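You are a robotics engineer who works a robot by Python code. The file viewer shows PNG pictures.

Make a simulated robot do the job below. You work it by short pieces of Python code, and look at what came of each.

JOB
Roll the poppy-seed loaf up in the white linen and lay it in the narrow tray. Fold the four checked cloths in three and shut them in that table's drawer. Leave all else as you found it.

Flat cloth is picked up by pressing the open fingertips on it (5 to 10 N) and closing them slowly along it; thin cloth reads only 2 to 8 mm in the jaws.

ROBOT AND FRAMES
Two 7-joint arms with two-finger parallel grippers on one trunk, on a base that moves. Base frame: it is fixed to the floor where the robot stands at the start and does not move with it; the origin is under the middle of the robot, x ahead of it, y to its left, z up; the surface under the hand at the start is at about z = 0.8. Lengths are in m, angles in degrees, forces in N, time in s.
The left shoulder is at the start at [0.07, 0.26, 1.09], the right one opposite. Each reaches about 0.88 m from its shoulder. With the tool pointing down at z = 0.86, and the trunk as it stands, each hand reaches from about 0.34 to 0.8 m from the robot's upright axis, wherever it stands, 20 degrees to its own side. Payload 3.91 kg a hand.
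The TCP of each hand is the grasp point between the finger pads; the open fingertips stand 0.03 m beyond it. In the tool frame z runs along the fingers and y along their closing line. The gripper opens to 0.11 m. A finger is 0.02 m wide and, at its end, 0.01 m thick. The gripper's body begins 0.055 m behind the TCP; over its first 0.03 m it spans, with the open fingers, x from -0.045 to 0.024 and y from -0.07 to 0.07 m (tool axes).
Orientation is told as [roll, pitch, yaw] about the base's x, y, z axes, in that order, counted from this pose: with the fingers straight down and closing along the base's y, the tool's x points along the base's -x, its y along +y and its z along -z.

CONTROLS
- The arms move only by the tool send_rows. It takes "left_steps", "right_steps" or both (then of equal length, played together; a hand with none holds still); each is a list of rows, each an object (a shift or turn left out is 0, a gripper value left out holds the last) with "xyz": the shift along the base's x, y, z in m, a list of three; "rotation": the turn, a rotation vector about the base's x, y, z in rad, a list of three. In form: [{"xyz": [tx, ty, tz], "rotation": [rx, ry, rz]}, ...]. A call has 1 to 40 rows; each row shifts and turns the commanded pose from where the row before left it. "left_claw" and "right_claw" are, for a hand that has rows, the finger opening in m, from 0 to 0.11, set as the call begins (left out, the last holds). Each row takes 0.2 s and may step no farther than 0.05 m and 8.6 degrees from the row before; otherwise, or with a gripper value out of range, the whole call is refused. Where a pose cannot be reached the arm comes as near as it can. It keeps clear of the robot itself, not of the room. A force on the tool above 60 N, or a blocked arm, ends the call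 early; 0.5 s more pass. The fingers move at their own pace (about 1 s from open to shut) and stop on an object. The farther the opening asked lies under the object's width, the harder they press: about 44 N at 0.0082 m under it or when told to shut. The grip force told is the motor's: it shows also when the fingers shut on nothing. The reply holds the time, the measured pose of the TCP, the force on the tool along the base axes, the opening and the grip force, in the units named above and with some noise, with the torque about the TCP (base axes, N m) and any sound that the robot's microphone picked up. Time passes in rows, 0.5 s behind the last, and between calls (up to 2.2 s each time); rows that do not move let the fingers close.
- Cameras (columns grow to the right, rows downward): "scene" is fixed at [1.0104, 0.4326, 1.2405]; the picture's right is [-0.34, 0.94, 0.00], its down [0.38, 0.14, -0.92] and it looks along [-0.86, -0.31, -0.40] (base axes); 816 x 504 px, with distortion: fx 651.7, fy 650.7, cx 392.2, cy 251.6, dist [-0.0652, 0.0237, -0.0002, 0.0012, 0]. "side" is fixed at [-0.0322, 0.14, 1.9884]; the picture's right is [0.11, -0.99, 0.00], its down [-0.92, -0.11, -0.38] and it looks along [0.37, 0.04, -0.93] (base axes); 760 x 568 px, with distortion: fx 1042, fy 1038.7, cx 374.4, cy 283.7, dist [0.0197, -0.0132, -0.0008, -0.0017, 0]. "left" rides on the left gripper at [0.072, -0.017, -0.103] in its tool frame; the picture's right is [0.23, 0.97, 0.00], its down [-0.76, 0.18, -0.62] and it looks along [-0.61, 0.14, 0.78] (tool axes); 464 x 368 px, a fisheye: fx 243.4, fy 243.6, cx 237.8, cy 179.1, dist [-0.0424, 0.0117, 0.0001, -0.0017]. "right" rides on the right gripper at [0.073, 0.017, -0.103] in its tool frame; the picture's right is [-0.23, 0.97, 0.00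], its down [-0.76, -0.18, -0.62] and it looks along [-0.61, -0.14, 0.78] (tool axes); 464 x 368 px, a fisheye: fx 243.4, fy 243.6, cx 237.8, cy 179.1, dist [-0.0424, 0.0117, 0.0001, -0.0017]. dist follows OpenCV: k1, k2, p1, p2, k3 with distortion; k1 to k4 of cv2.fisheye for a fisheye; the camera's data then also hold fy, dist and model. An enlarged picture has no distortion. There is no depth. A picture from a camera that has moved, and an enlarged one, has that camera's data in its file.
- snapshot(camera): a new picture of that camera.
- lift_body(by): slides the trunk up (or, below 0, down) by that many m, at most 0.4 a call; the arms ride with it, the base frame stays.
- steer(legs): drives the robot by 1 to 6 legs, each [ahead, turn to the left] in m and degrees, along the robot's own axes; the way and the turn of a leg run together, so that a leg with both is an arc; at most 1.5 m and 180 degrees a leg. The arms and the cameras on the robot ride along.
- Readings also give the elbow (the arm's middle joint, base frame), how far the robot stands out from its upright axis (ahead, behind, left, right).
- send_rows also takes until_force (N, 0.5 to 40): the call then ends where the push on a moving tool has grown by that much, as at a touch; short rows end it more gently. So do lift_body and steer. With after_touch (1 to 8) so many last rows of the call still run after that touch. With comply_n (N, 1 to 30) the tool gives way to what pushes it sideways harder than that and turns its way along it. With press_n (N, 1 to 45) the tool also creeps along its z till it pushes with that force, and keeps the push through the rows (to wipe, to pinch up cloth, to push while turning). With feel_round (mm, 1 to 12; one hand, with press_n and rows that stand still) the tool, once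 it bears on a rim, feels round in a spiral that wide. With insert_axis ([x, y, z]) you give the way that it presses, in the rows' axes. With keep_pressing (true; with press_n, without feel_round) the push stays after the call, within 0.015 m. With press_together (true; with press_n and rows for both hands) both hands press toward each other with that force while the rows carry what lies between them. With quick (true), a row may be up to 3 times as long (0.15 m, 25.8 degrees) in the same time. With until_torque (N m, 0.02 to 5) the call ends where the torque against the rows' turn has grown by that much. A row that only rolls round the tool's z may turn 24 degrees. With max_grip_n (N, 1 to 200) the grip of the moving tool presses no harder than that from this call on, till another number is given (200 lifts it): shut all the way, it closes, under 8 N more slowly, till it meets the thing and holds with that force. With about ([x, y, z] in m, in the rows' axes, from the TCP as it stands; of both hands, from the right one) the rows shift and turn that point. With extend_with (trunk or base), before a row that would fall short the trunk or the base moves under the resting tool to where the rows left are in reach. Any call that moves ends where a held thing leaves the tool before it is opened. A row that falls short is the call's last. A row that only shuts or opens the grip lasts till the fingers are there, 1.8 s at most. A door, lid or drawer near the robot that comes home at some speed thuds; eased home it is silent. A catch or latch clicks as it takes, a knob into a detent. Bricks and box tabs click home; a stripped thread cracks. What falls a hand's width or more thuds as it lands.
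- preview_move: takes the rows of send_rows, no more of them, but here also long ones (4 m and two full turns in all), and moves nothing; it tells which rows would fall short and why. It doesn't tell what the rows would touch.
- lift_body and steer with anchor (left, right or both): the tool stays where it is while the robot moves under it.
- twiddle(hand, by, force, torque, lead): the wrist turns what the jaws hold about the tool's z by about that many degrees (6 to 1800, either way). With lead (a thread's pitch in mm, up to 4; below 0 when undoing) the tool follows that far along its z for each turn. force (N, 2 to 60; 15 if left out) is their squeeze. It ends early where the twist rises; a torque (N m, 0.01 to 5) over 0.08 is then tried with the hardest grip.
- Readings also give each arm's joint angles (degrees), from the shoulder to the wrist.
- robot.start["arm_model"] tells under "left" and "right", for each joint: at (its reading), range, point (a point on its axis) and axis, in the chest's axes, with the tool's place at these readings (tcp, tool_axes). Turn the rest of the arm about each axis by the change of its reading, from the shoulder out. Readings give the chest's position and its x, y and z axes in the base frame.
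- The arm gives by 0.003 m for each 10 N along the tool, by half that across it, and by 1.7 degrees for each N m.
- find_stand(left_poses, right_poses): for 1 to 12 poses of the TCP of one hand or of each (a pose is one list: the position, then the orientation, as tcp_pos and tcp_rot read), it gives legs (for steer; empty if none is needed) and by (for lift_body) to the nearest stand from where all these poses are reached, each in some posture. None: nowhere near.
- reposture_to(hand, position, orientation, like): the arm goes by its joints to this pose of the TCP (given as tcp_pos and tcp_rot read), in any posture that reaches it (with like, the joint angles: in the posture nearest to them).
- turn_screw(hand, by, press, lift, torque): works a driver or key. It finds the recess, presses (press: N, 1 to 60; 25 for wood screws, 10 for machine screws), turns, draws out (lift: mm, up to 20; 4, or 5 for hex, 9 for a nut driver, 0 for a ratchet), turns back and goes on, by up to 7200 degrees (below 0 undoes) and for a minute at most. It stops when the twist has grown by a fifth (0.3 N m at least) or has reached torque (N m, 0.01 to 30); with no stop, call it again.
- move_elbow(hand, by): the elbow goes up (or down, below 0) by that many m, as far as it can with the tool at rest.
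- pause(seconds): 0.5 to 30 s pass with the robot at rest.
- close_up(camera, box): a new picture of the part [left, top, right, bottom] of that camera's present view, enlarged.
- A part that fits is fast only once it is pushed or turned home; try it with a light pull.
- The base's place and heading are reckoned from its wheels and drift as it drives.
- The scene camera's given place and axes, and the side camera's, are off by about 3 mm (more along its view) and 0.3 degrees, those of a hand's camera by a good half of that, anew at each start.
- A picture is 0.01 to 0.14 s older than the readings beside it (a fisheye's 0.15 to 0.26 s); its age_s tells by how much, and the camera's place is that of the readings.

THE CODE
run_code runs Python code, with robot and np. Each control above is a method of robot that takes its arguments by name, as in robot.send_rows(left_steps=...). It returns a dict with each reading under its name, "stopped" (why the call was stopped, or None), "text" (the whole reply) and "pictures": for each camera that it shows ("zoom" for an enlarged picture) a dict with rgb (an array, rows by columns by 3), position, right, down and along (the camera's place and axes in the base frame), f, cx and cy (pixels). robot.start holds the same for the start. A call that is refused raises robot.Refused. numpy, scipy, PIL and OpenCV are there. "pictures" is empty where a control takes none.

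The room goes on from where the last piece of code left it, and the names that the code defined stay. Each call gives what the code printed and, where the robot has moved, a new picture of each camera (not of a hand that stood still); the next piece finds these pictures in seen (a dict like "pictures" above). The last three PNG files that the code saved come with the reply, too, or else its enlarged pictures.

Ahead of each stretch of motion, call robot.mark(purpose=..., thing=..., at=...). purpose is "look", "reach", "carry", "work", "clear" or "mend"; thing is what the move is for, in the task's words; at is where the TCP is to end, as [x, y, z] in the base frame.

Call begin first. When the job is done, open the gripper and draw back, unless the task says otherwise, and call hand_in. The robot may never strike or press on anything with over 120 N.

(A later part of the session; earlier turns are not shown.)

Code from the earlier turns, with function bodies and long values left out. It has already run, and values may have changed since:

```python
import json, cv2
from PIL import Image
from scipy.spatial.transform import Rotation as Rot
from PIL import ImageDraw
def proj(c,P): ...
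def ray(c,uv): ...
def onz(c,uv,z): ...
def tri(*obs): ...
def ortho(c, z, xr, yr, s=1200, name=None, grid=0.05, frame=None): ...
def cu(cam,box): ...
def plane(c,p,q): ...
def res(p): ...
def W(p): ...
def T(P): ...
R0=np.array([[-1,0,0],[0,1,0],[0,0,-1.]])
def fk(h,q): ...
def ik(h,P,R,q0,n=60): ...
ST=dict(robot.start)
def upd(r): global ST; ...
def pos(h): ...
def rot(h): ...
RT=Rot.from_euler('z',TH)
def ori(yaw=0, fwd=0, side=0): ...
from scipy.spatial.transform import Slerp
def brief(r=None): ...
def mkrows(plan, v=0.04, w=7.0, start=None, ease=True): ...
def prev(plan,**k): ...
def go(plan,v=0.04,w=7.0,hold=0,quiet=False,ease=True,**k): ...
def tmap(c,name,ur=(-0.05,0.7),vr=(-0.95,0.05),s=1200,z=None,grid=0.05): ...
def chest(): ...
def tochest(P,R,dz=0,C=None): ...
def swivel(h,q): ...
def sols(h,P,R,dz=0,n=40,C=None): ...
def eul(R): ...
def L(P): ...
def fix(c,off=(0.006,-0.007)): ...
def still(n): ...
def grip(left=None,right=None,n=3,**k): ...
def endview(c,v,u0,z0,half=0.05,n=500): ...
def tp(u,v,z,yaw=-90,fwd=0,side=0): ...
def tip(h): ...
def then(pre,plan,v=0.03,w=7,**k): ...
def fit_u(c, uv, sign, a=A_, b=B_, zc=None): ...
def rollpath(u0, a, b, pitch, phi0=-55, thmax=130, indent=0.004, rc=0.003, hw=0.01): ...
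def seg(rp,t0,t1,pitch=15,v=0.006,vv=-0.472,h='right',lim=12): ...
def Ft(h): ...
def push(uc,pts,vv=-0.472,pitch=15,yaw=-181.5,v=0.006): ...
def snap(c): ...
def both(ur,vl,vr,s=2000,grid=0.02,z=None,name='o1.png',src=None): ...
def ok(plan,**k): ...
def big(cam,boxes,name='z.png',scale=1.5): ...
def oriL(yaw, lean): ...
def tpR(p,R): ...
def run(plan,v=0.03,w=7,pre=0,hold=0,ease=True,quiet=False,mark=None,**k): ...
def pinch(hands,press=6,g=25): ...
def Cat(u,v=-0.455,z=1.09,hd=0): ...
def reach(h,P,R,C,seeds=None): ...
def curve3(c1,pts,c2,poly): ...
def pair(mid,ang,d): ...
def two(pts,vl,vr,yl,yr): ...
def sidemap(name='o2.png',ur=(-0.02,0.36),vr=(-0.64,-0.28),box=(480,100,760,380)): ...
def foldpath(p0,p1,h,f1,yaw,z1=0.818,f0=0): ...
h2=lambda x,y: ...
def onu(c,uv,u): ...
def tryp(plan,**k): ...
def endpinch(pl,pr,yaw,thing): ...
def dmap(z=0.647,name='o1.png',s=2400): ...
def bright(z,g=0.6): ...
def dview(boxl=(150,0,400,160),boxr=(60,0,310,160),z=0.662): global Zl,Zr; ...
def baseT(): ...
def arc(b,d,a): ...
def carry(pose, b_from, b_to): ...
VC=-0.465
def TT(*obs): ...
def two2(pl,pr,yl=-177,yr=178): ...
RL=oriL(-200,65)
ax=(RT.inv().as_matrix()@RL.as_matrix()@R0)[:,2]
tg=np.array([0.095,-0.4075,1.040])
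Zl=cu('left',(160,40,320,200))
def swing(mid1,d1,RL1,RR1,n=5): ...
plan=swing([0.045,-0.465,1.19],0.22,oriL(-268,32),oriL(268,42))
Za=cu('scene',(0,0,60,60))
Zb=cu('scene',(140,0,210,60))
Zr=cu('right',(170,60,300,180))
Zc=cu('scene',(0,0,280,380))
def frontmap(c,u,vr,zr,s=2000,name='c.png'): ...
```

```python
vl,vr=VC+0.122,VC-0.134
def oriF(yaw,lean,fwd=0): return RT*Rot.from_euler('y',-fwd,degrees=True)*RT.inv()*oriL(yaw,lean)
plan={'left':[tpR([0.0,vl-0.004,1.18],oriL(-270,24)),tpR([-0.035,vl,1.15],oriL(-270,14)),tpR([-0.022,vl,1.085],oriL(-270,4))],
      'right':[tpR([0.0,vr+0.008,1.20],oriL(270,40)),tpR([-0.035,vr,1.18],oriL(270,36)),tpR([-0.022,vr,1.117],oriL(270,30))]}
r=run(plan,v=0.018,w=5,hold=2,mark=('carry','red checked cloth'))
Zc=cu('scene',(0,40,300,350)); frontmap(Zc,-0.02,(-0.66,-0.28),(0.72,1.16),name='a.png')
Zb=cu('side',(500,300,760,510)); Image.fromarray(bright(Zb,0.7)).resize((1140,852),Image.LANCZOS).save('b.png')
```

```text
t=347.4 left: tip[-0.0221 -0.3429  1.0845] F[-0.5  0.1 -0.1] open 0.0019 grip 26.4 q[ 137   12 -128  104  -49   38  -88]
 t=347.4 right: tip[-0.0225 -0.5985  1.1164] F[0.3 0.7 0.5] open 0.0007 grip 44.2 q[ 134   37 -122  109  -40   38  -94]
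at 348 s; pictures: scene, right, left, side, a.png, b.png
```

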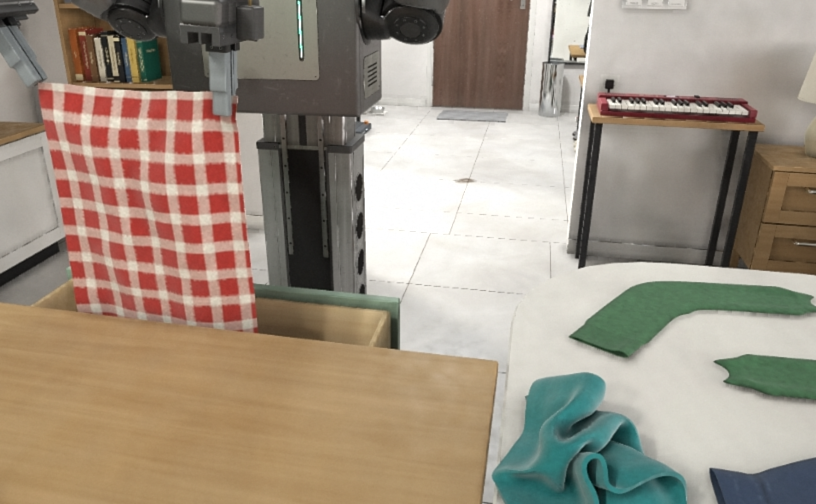

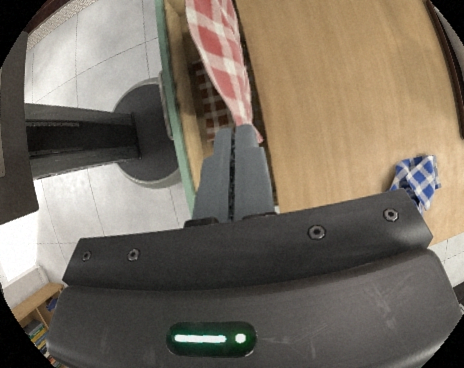

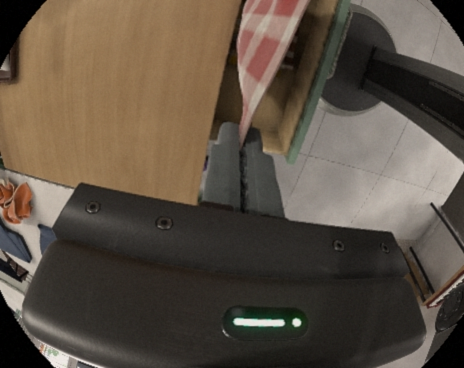

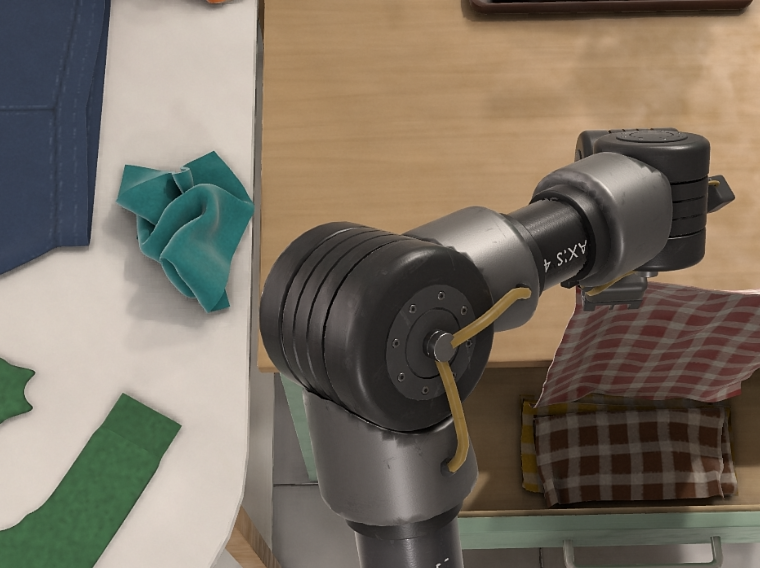

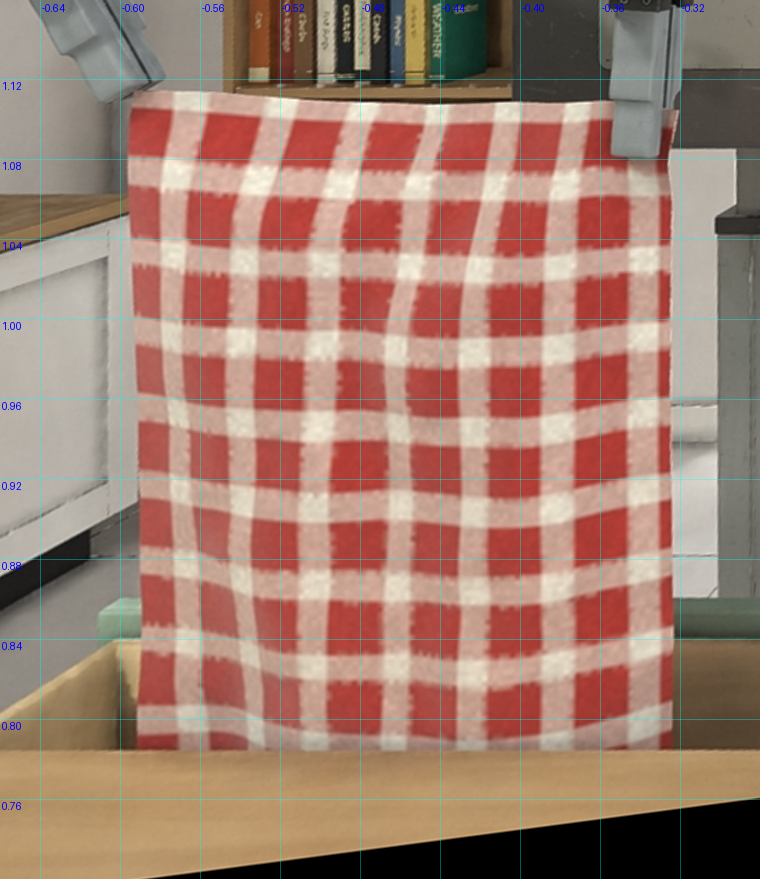

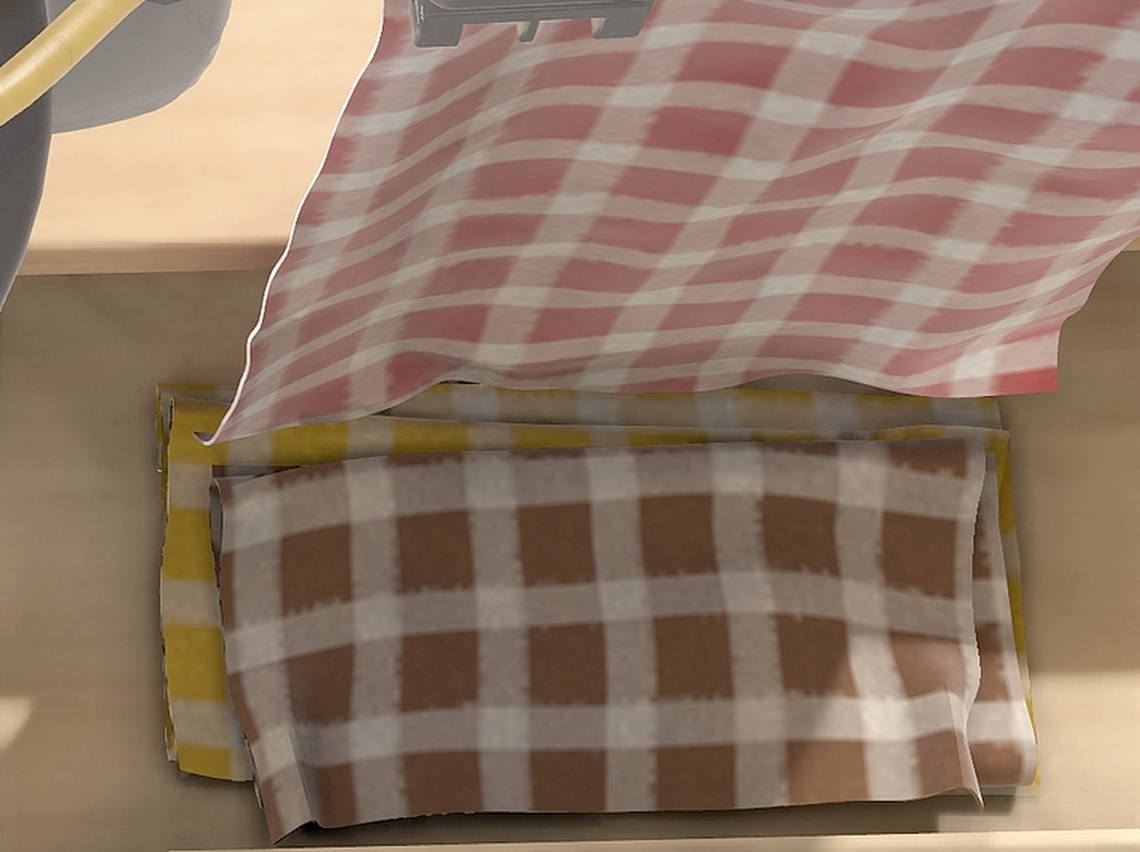

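```python
DZ=0.032
def twoR(pts,leanL=4,leanR=30):
    return {'left':[tpR([u,vl,z],oriF(-270,leanL,f)) for u,z,f in pts],'right':[tpR([u,vr,z+DZ],oriF(270,leanR,f)) for u,z,f in pts]}
r=run(twoR([(-0.009,1.07,0),(-0.007,1.049,0)]),v=0.012,mark=('work','red checked cloth'))
if r: r=run(twoR([(-0.06,1.043,0),(-0.11,1.025,0),(-0.145,0.99,0)]),v=0.028,ease=False)
Zl=cu('left',(150,0,400,160)); Zr=cu('right',(120,0,370,170))
Image.fromarray(np.hstack([bright(Zl),bright(Zr)])).resize((1670,835),Image.LANCZOS).save('z1.png')
both((-0.19,0.04),(-0.62,-0.29),(-0.64,-0.31),s=2400,z=0.672,src={'left':dict(Zl,rgb=bright(Zl)),'right':dict(Zr,rgb=bright(Zr))})
Zb=cu('side',(500,340,760,530)); Image.fromarray(bright(Zb,0.7)).resize((1140,852),Image.LANCZOS).save('b.png')
```

```text
t=351.9 left: tip[-0.0067 -0.3436  1.0492] F[-0.5 -0.3  0.1] open 0.0019 grip 26.5 q[ 131   12 -126  101  -52   34  -91]
 t=351.9 right: tip[-0.0065 -0.5994  1.0813] F[0.3 0.6 0.3] open 0.0007 grip 44.2 q[ 129   36 -124  107  -39   35  -96]
 t=353.7 left: tip[-0.1453 -0.3436  0.9903] F[-0.2 -0.2 -0.1] open 0.0019 grip 26.4 q[ 129   15 -120  133  -48   15  -66]
 t=353.7 right: tip[-0.1452 -0.5987  1.0222] F[0.1 0.6 0.5] open 0.0007 grip 44.0 q[ 129   45 -124  138  -36   13  -84]
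at 355 s; pictures: scene, right, left, side, z1.png, o1.png, b.png
```

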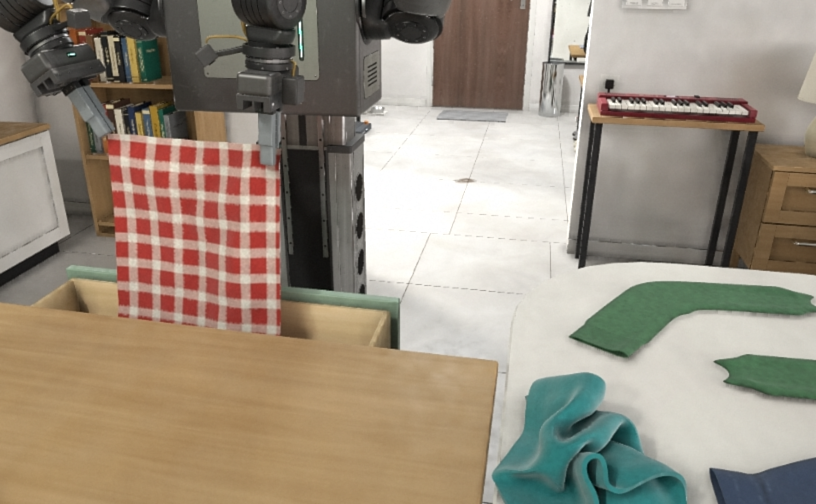

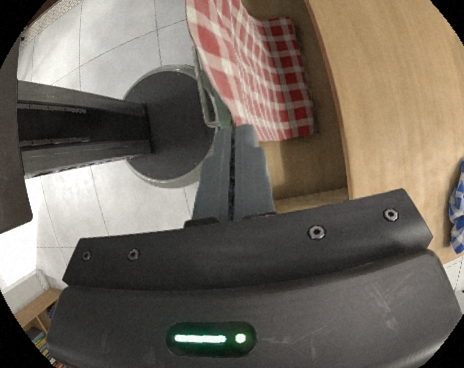

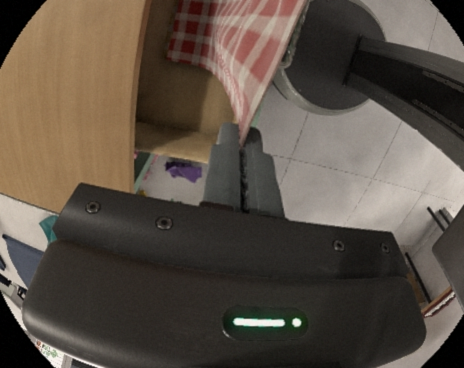

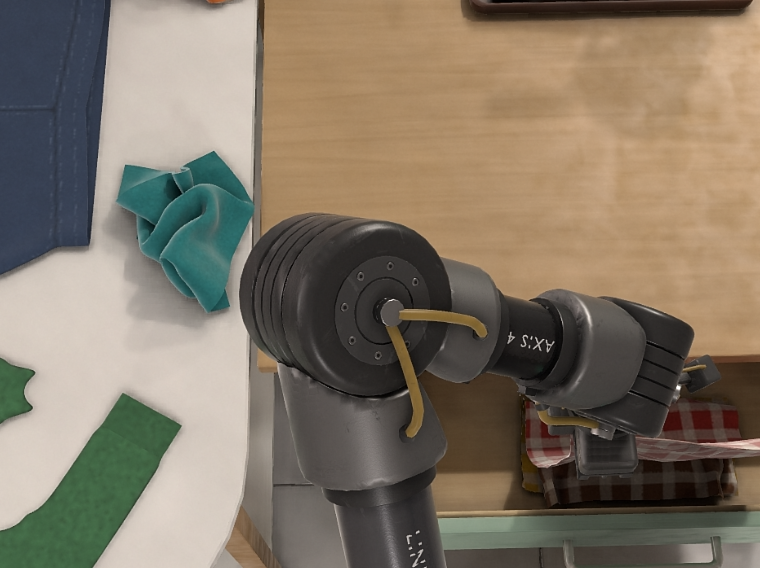

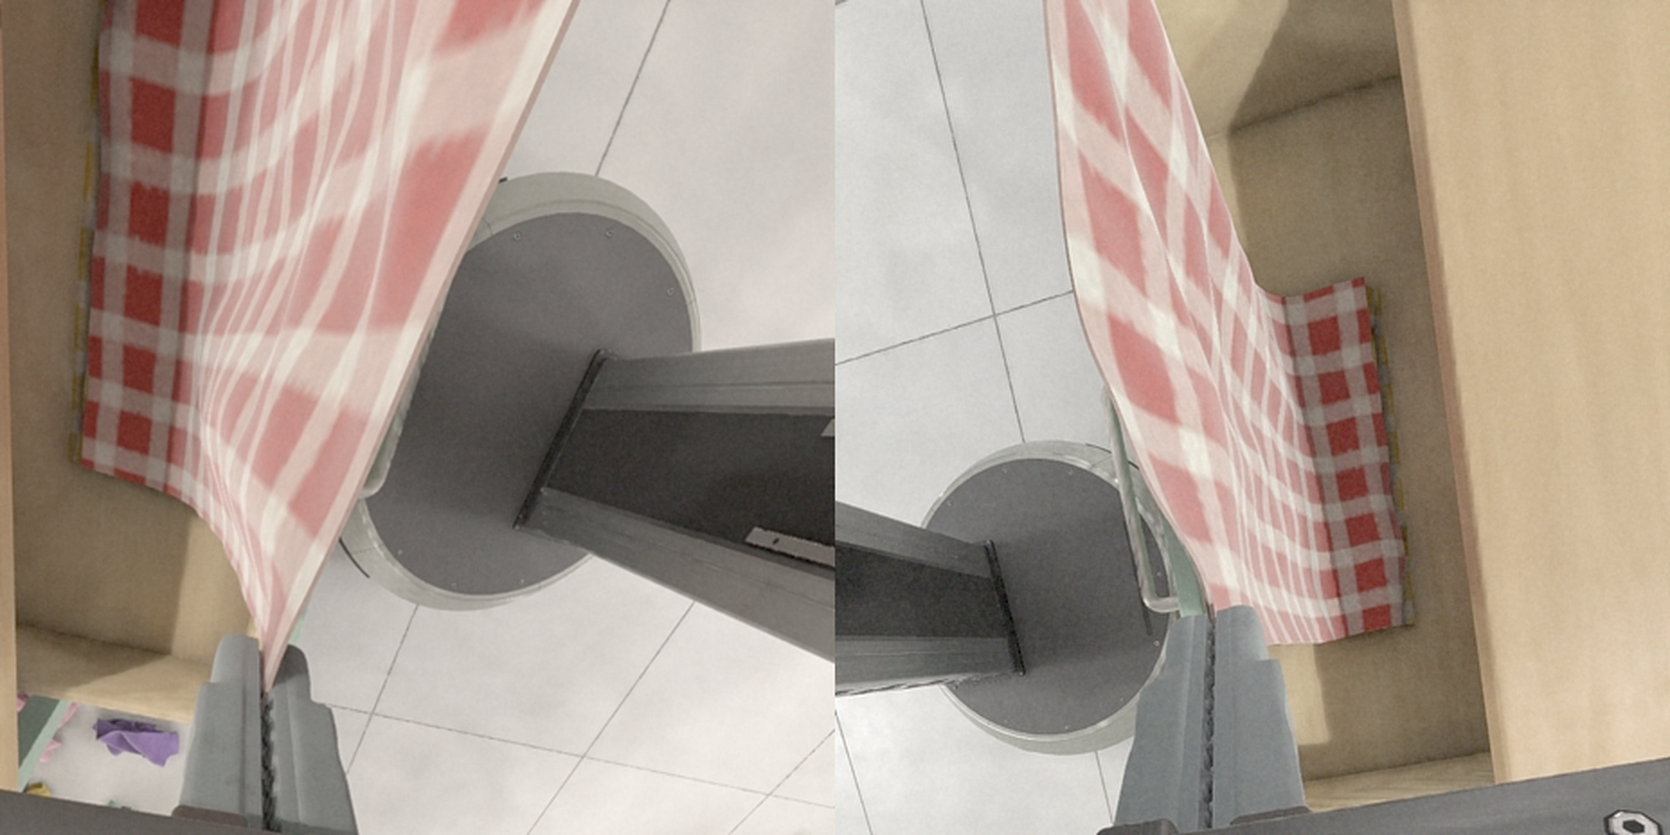

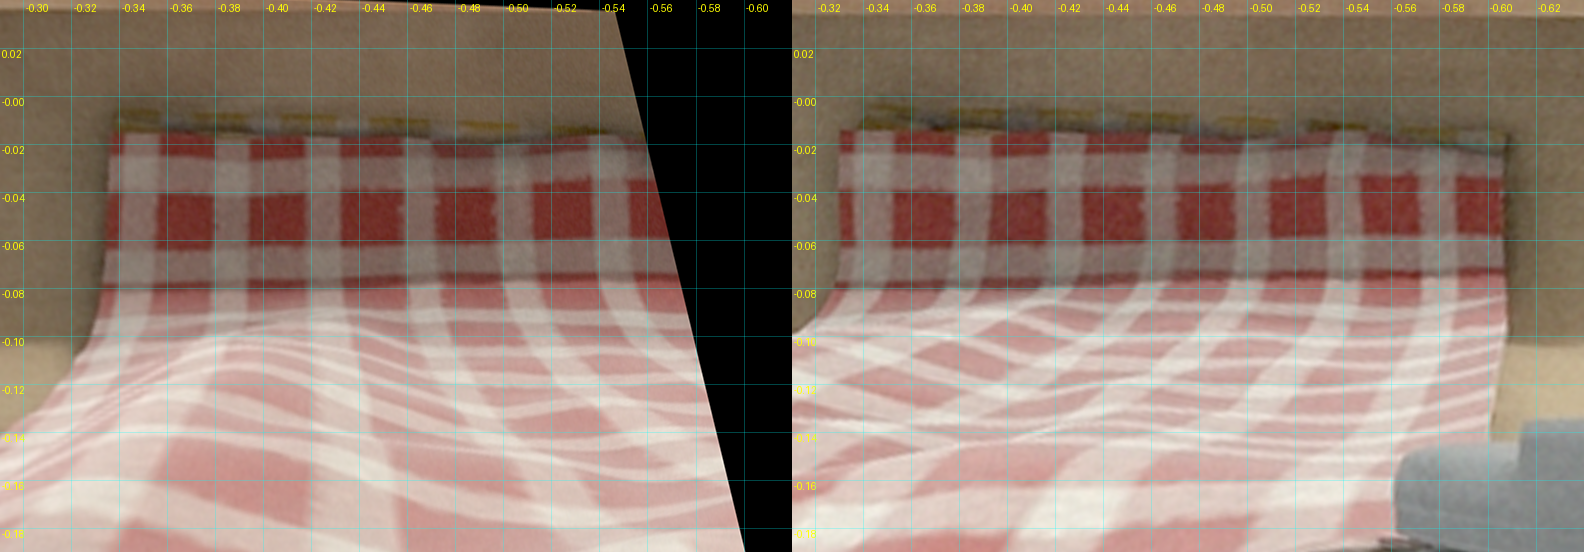

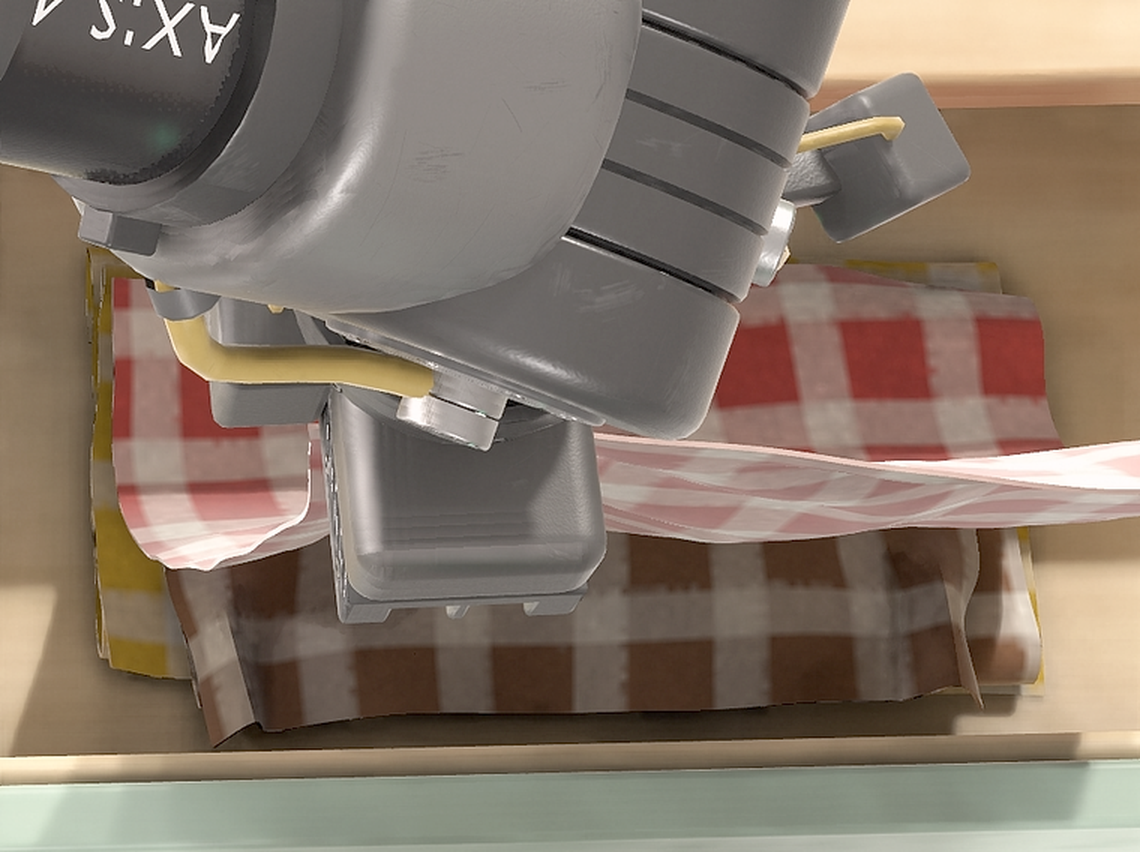

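```python
r=run(twoR([(-0.159,0.955,0),(-0.163,0.932,0),(-0.151,0.917,0),(-0.11,0.89,5),(-0.06,0.84,12),(-0.023,0.80,19),(-0.021,0.772,21)],leanR=26),v=0.018,mark=('work','red checked cloth'))
Zb=cu('side',(500,340,760,530)); Image.fromarray(bright(Zb,0.7)).resize((1140,852),Image.LANCZOS).save('b.png')
Image.fromarray(np.hstack([bright(snap('left')),bright(snap('right'))])).resize((1856,736),Image.LANCZOS).save('c.png')
```

```text
t=359.0 left: tip[-0.0206 -0.3419  0.7716] F[-0.6 -0.4  0.2] open 0.0019 grip 26.6 q[  93   13 -126  111  -53  -31  -87]
 t=359.0 right: tip[-0.0211 -0.5991  0.8035] F[0.6 0.3 0.2] open 0.0007 grip 44.4 q[  90   40 -123  117  -26  -22 -123]
at 359 s; pictures: scene, right, left, side, b.png, c.png
```

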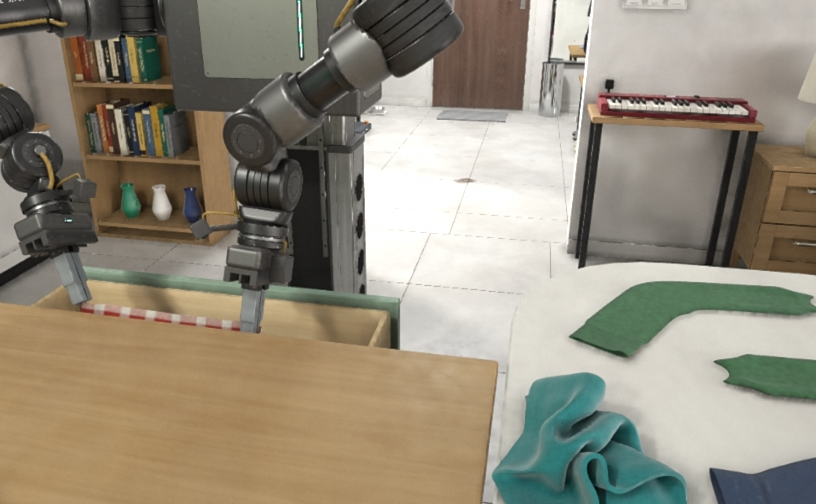

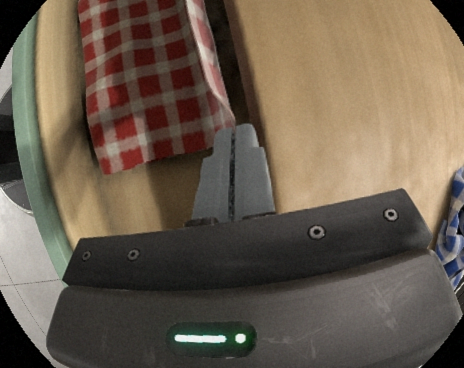

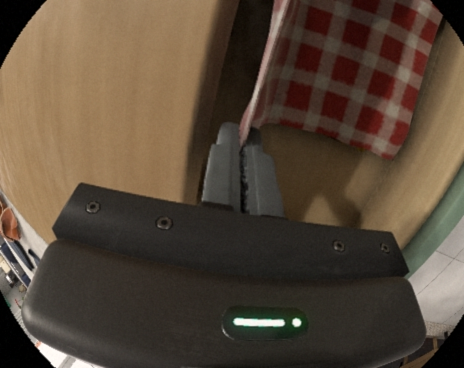

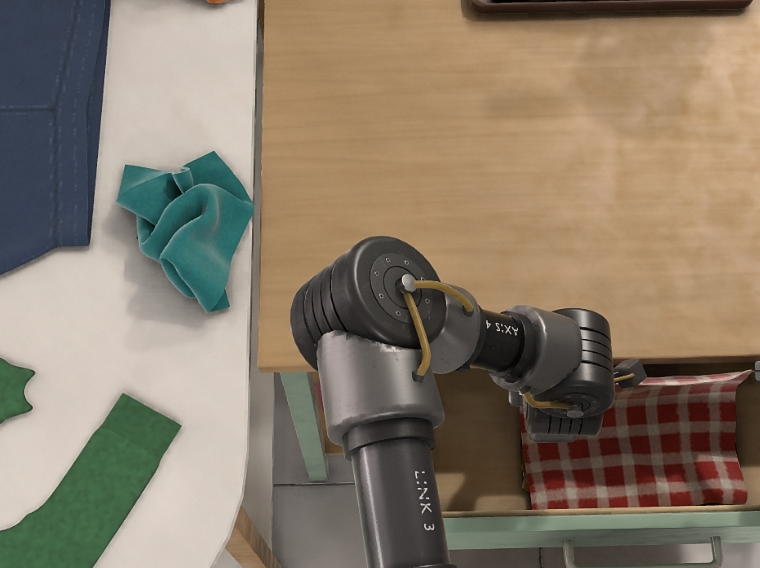

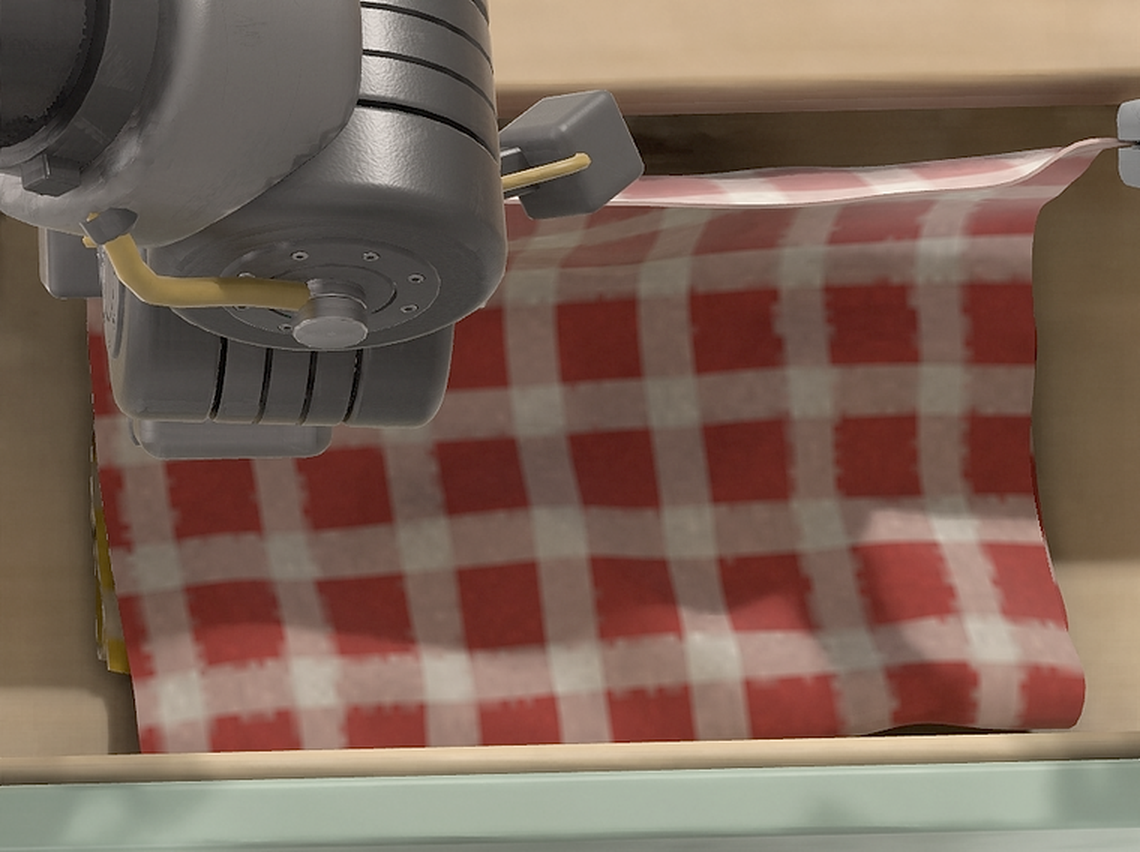

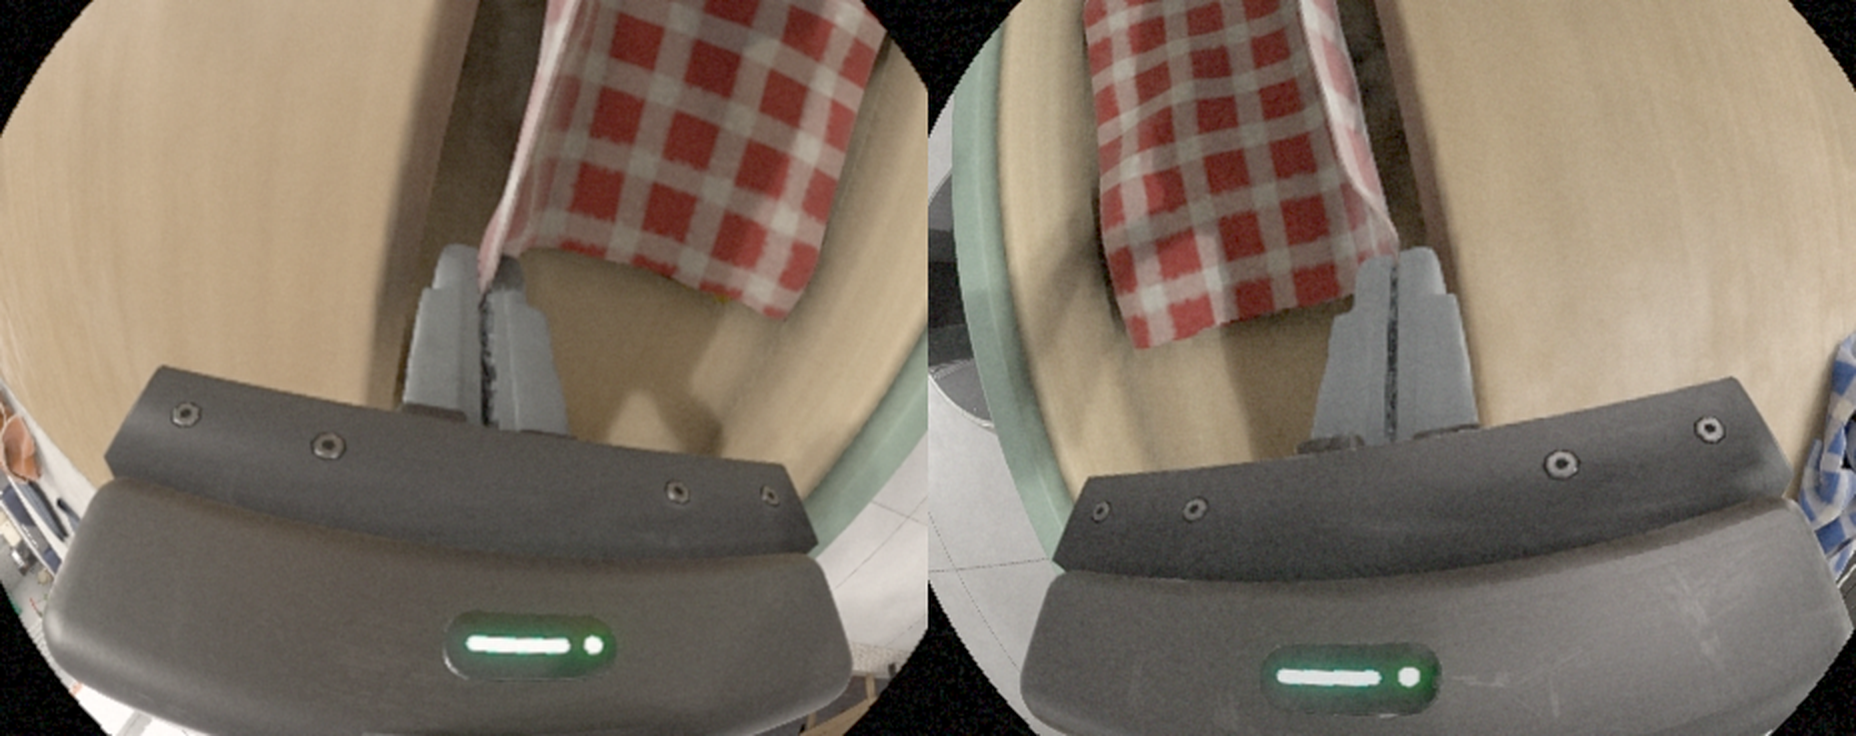

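```python
src={h:dict(s,rgb=bright(s)) for h,s in (('left',snap('left')),('right',snap('right')))}
both((-0.19,0.04),(-0.62,-0.29),(-0.64,-0.31),s=2400,z=0.688,src=src)
```

```text
at 359 s; pictures: o1.png
```

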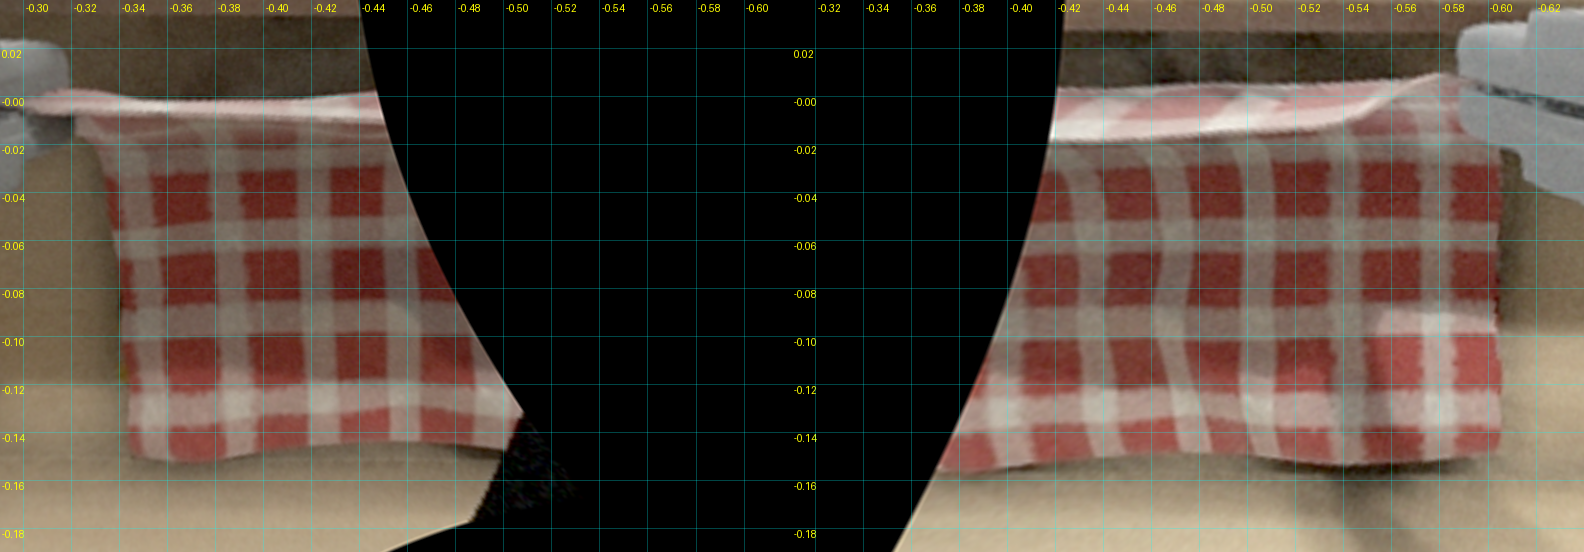

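```python
plan={'left':[tpR([-0.03,vl,0.755],oriF(-270,4,17)),tpR([-0.06,vl,0.735],oriF(-270,4,9)),tpR([-0.098,vl,0.712],oriF(-270,4,1)),tpR([-0.126,vl,0.693],oriF(-270,4,-3))],
      'right':[tpR([-0.035,vr,0.783],oriF(270,24,17)),tpR([-0.074,vr+0.001,0.755],oriF(270,18,9)),tpR([-0.122,vr+0.002,0.723],oriF(270,12,-1)),tpR([-0.153,vr+0.003,0.70],oriF(270,10,-9))]}
r=run(plan,v=0.014,mark=('work','red checked cloth'))
Zb=cu('side',(500,340,760,530)); Image.fromarray(bright(Zb,0.7)).resize((1140,852),Image.LANCZOS).save('b.png')
src={h:dict(s,rgb=bright(s)) for h,s in (('left',snap('left')),('right',snap('right')))}
Image.fromarray(np.hstack([src['left']['rgb'],src['right']['rgb']])).resize((1856,736),Image.LANCZOS).save('c.png')
both((-0.19,0.04),(-0.62,-0.29),(-0.64,-0.31),s=2400,z=0.682,src=src)
```

```text
t=362.2 left: tip[-0.1265 -0.3434  0.6926] F[-0.3 -0.1  0.1] open 0.0019 grip 26.9 q[  83   13 -126  105  -51  -14  -91]
 t=362.2 right: tip[-0.1534 -0.5958  0.7002] F[0.2 0.5 0.3] open 0.0007 grip 44.1 q[  81   24 -124  110  -48  -10  -98]
at 362 s; pictures: scene, right, left, side, b.png, c.png, o1.png
```

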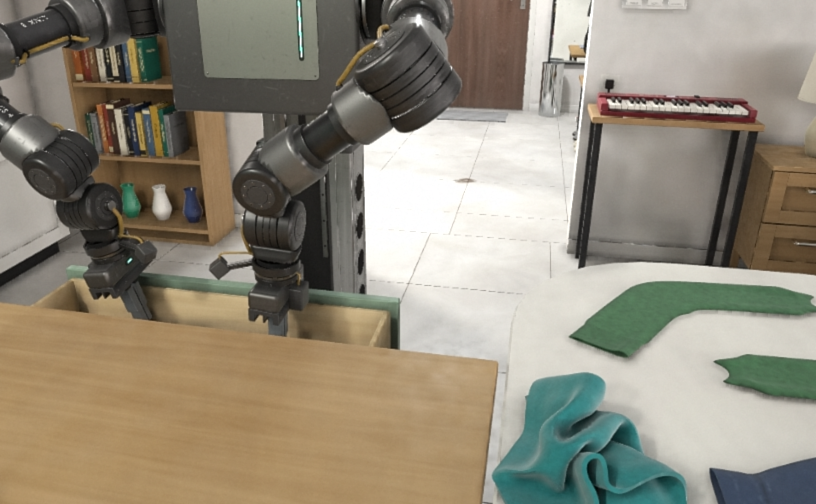

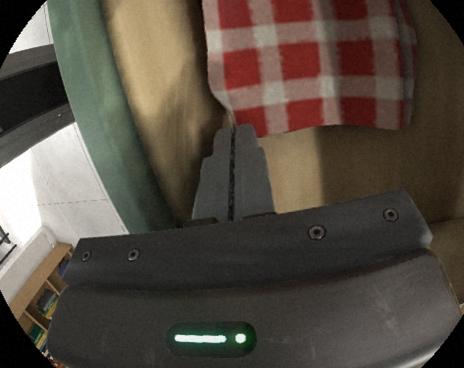

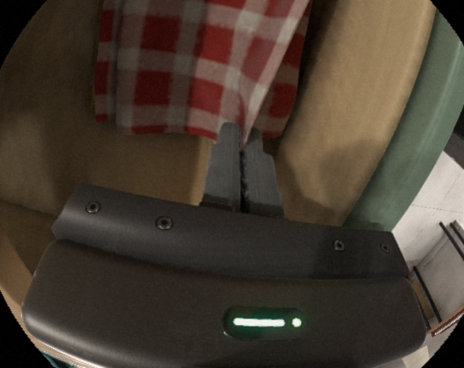

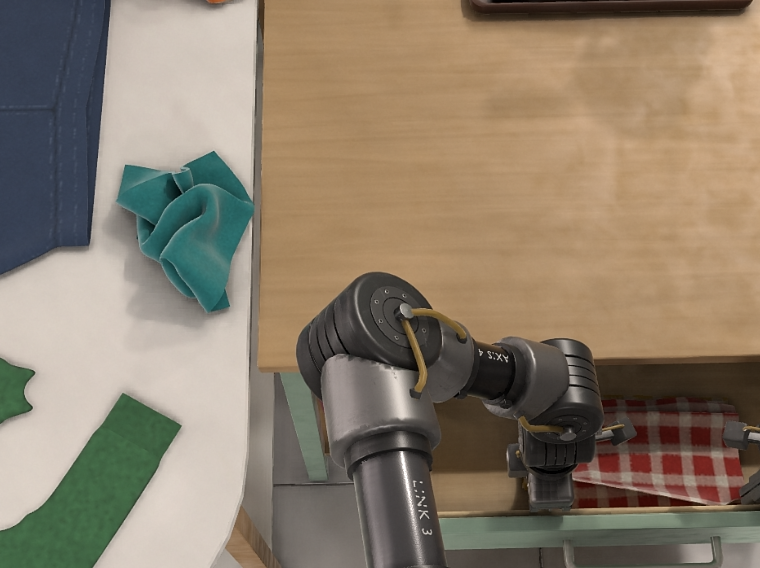

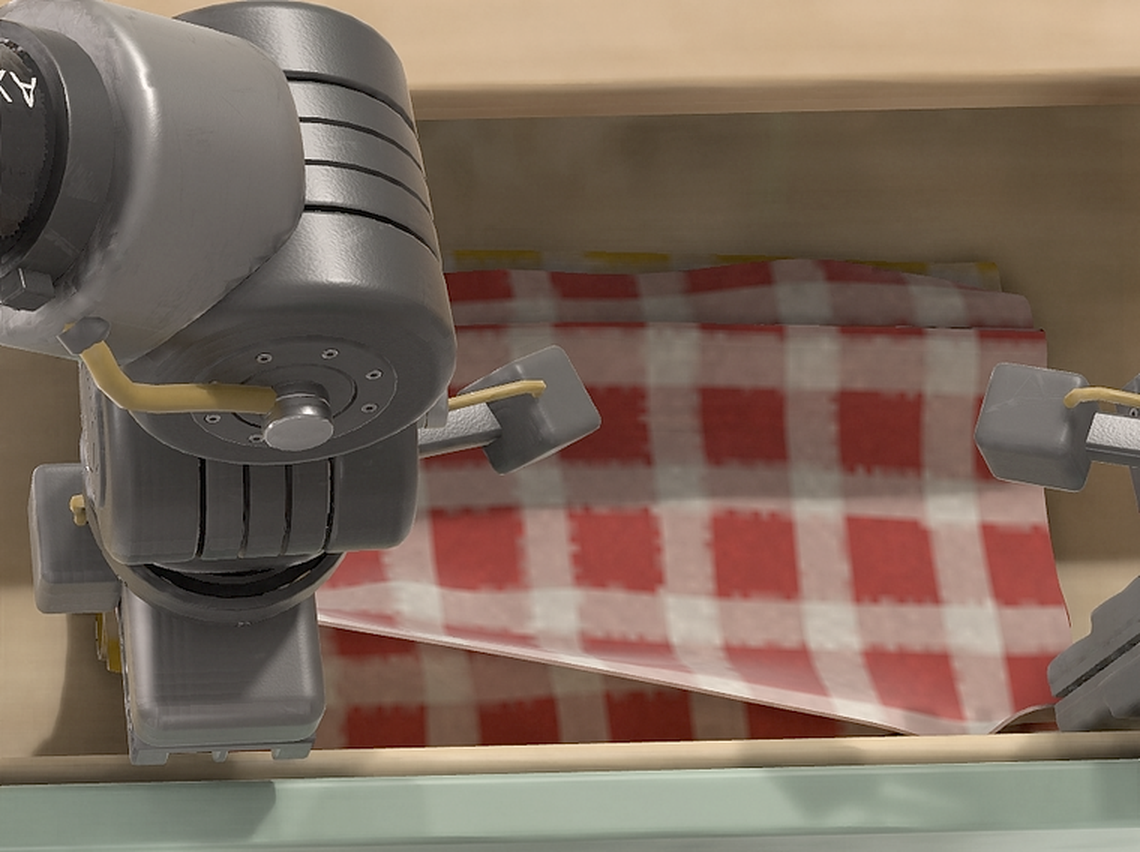

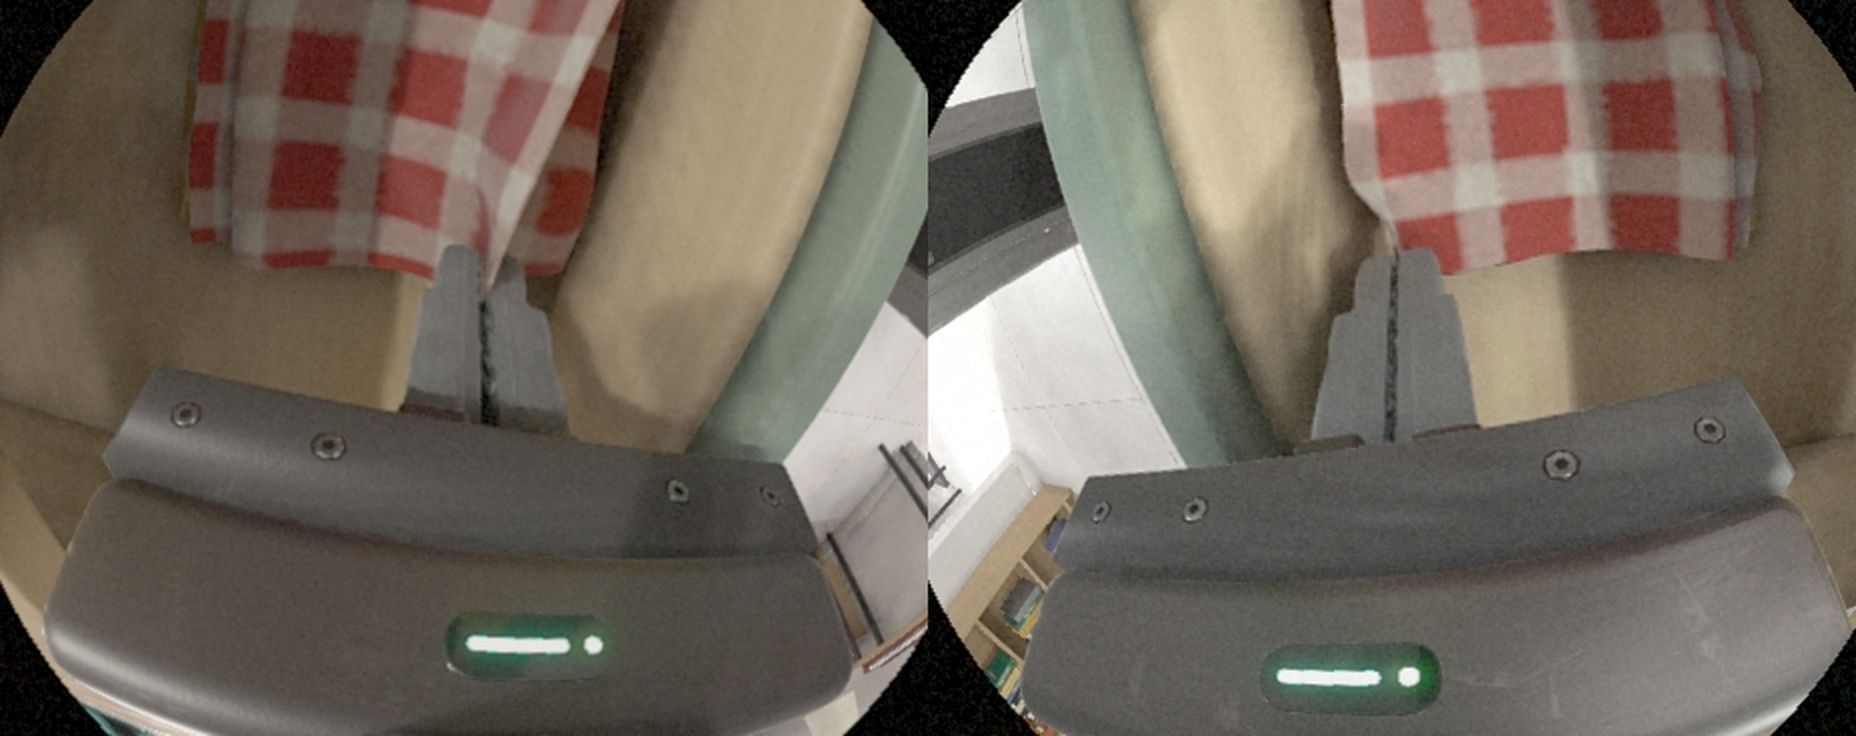

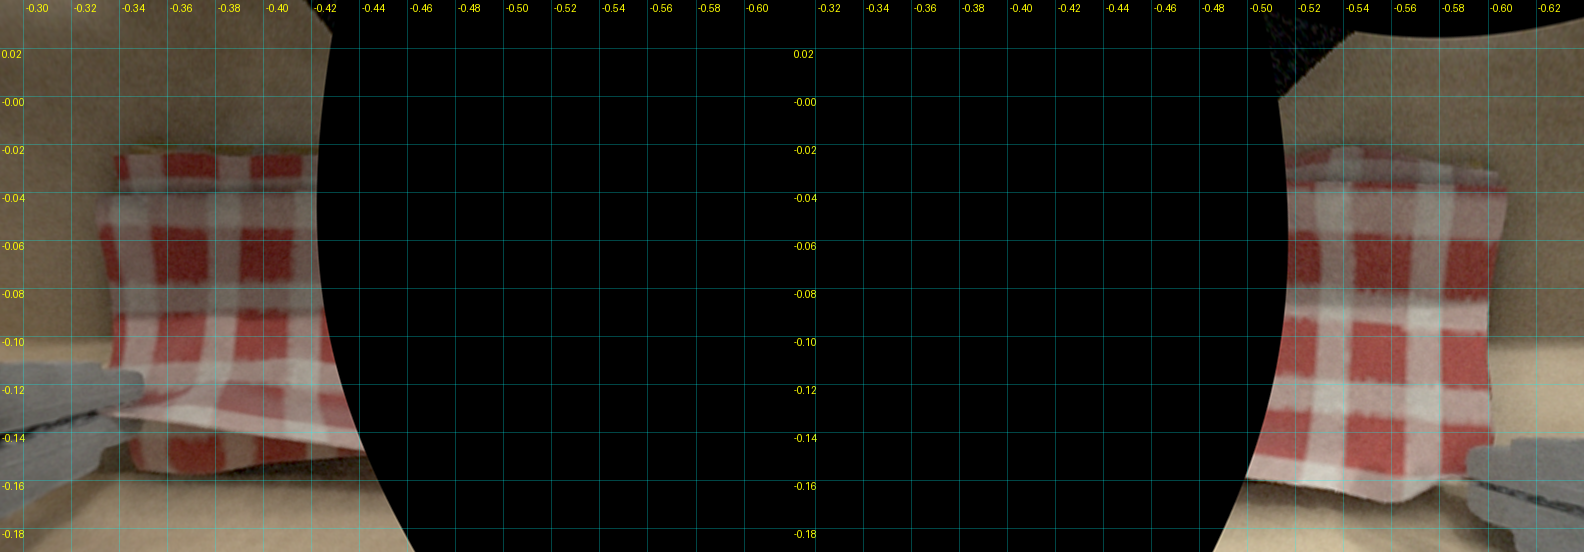

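```python
plan={'left':[tpR([-0.140,vl+0.006,0.694],oriF(-270,4,-5)),tpR([-0.142,vl+0.04,0.705],oriF(-270,4,-5)),tpR([-0.125,vl+0.055,0.78],oriF(-265,5,-2)),tpR([-0.10,vl+0.07,0.88],oriF(-250,8,0))],
      'right':[tpR([-0.149,vr-0.008,0.703],oriF(270,10,-9)),tpR([-0.145,vr-0.025,0.725],oriF(270,10,-7)),tpR([-0.125,vr-0.03,0.79],oriF(265,10,-2)),tpR([-0.09,vr-0.04,0.89],oriF(245,12,0))]}
r=run(plan,v=[0.01,0.02,0.035,0.045],pre=2,left_claw=0.018,right_claw=0.014,max_grip_n=200,mark=('clear','red checked cloth'))
Zb=cu('side',(500,340,760,530)); Image.fromarray(bright(Zb,0.7)).resize((1140,852),Image.LANCZOS).save('b.png')
src={h:dict(s,rgb=bright(s)) for h,s in (('left',cu('left',(130,0,370,150))),('right',cu('right',(100,0,340,150))))}
Image.fromarray(np.hstack([src['left']['rgb'],src['right']['rgb']])).resize((1670,835),Image.LANCZOS).save('c.png')
both((-0.19,0.04),(-0.62,-0.29),(-0.64,-0.31),s=2400,z=0.68,src=src)
```

```text
t=365.6 left: tip[-0.0994 -0.2728  0.8809] F[-0.4 -0.1 -0.3] open 0.0179 grip 0.0 q[ 105   32 -116  128  -61   -4  -67]
 t=365.6 right: tip[-0.0891 -0.6394  0.8907] F[0.3 0.4 0.3] open 0.0137 grip 0.0 q[ 108   36 -118  128  -56   -4  -66]
at 366 s; pictures: scene, right, left, side, b.png, c.png, o1.png
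```

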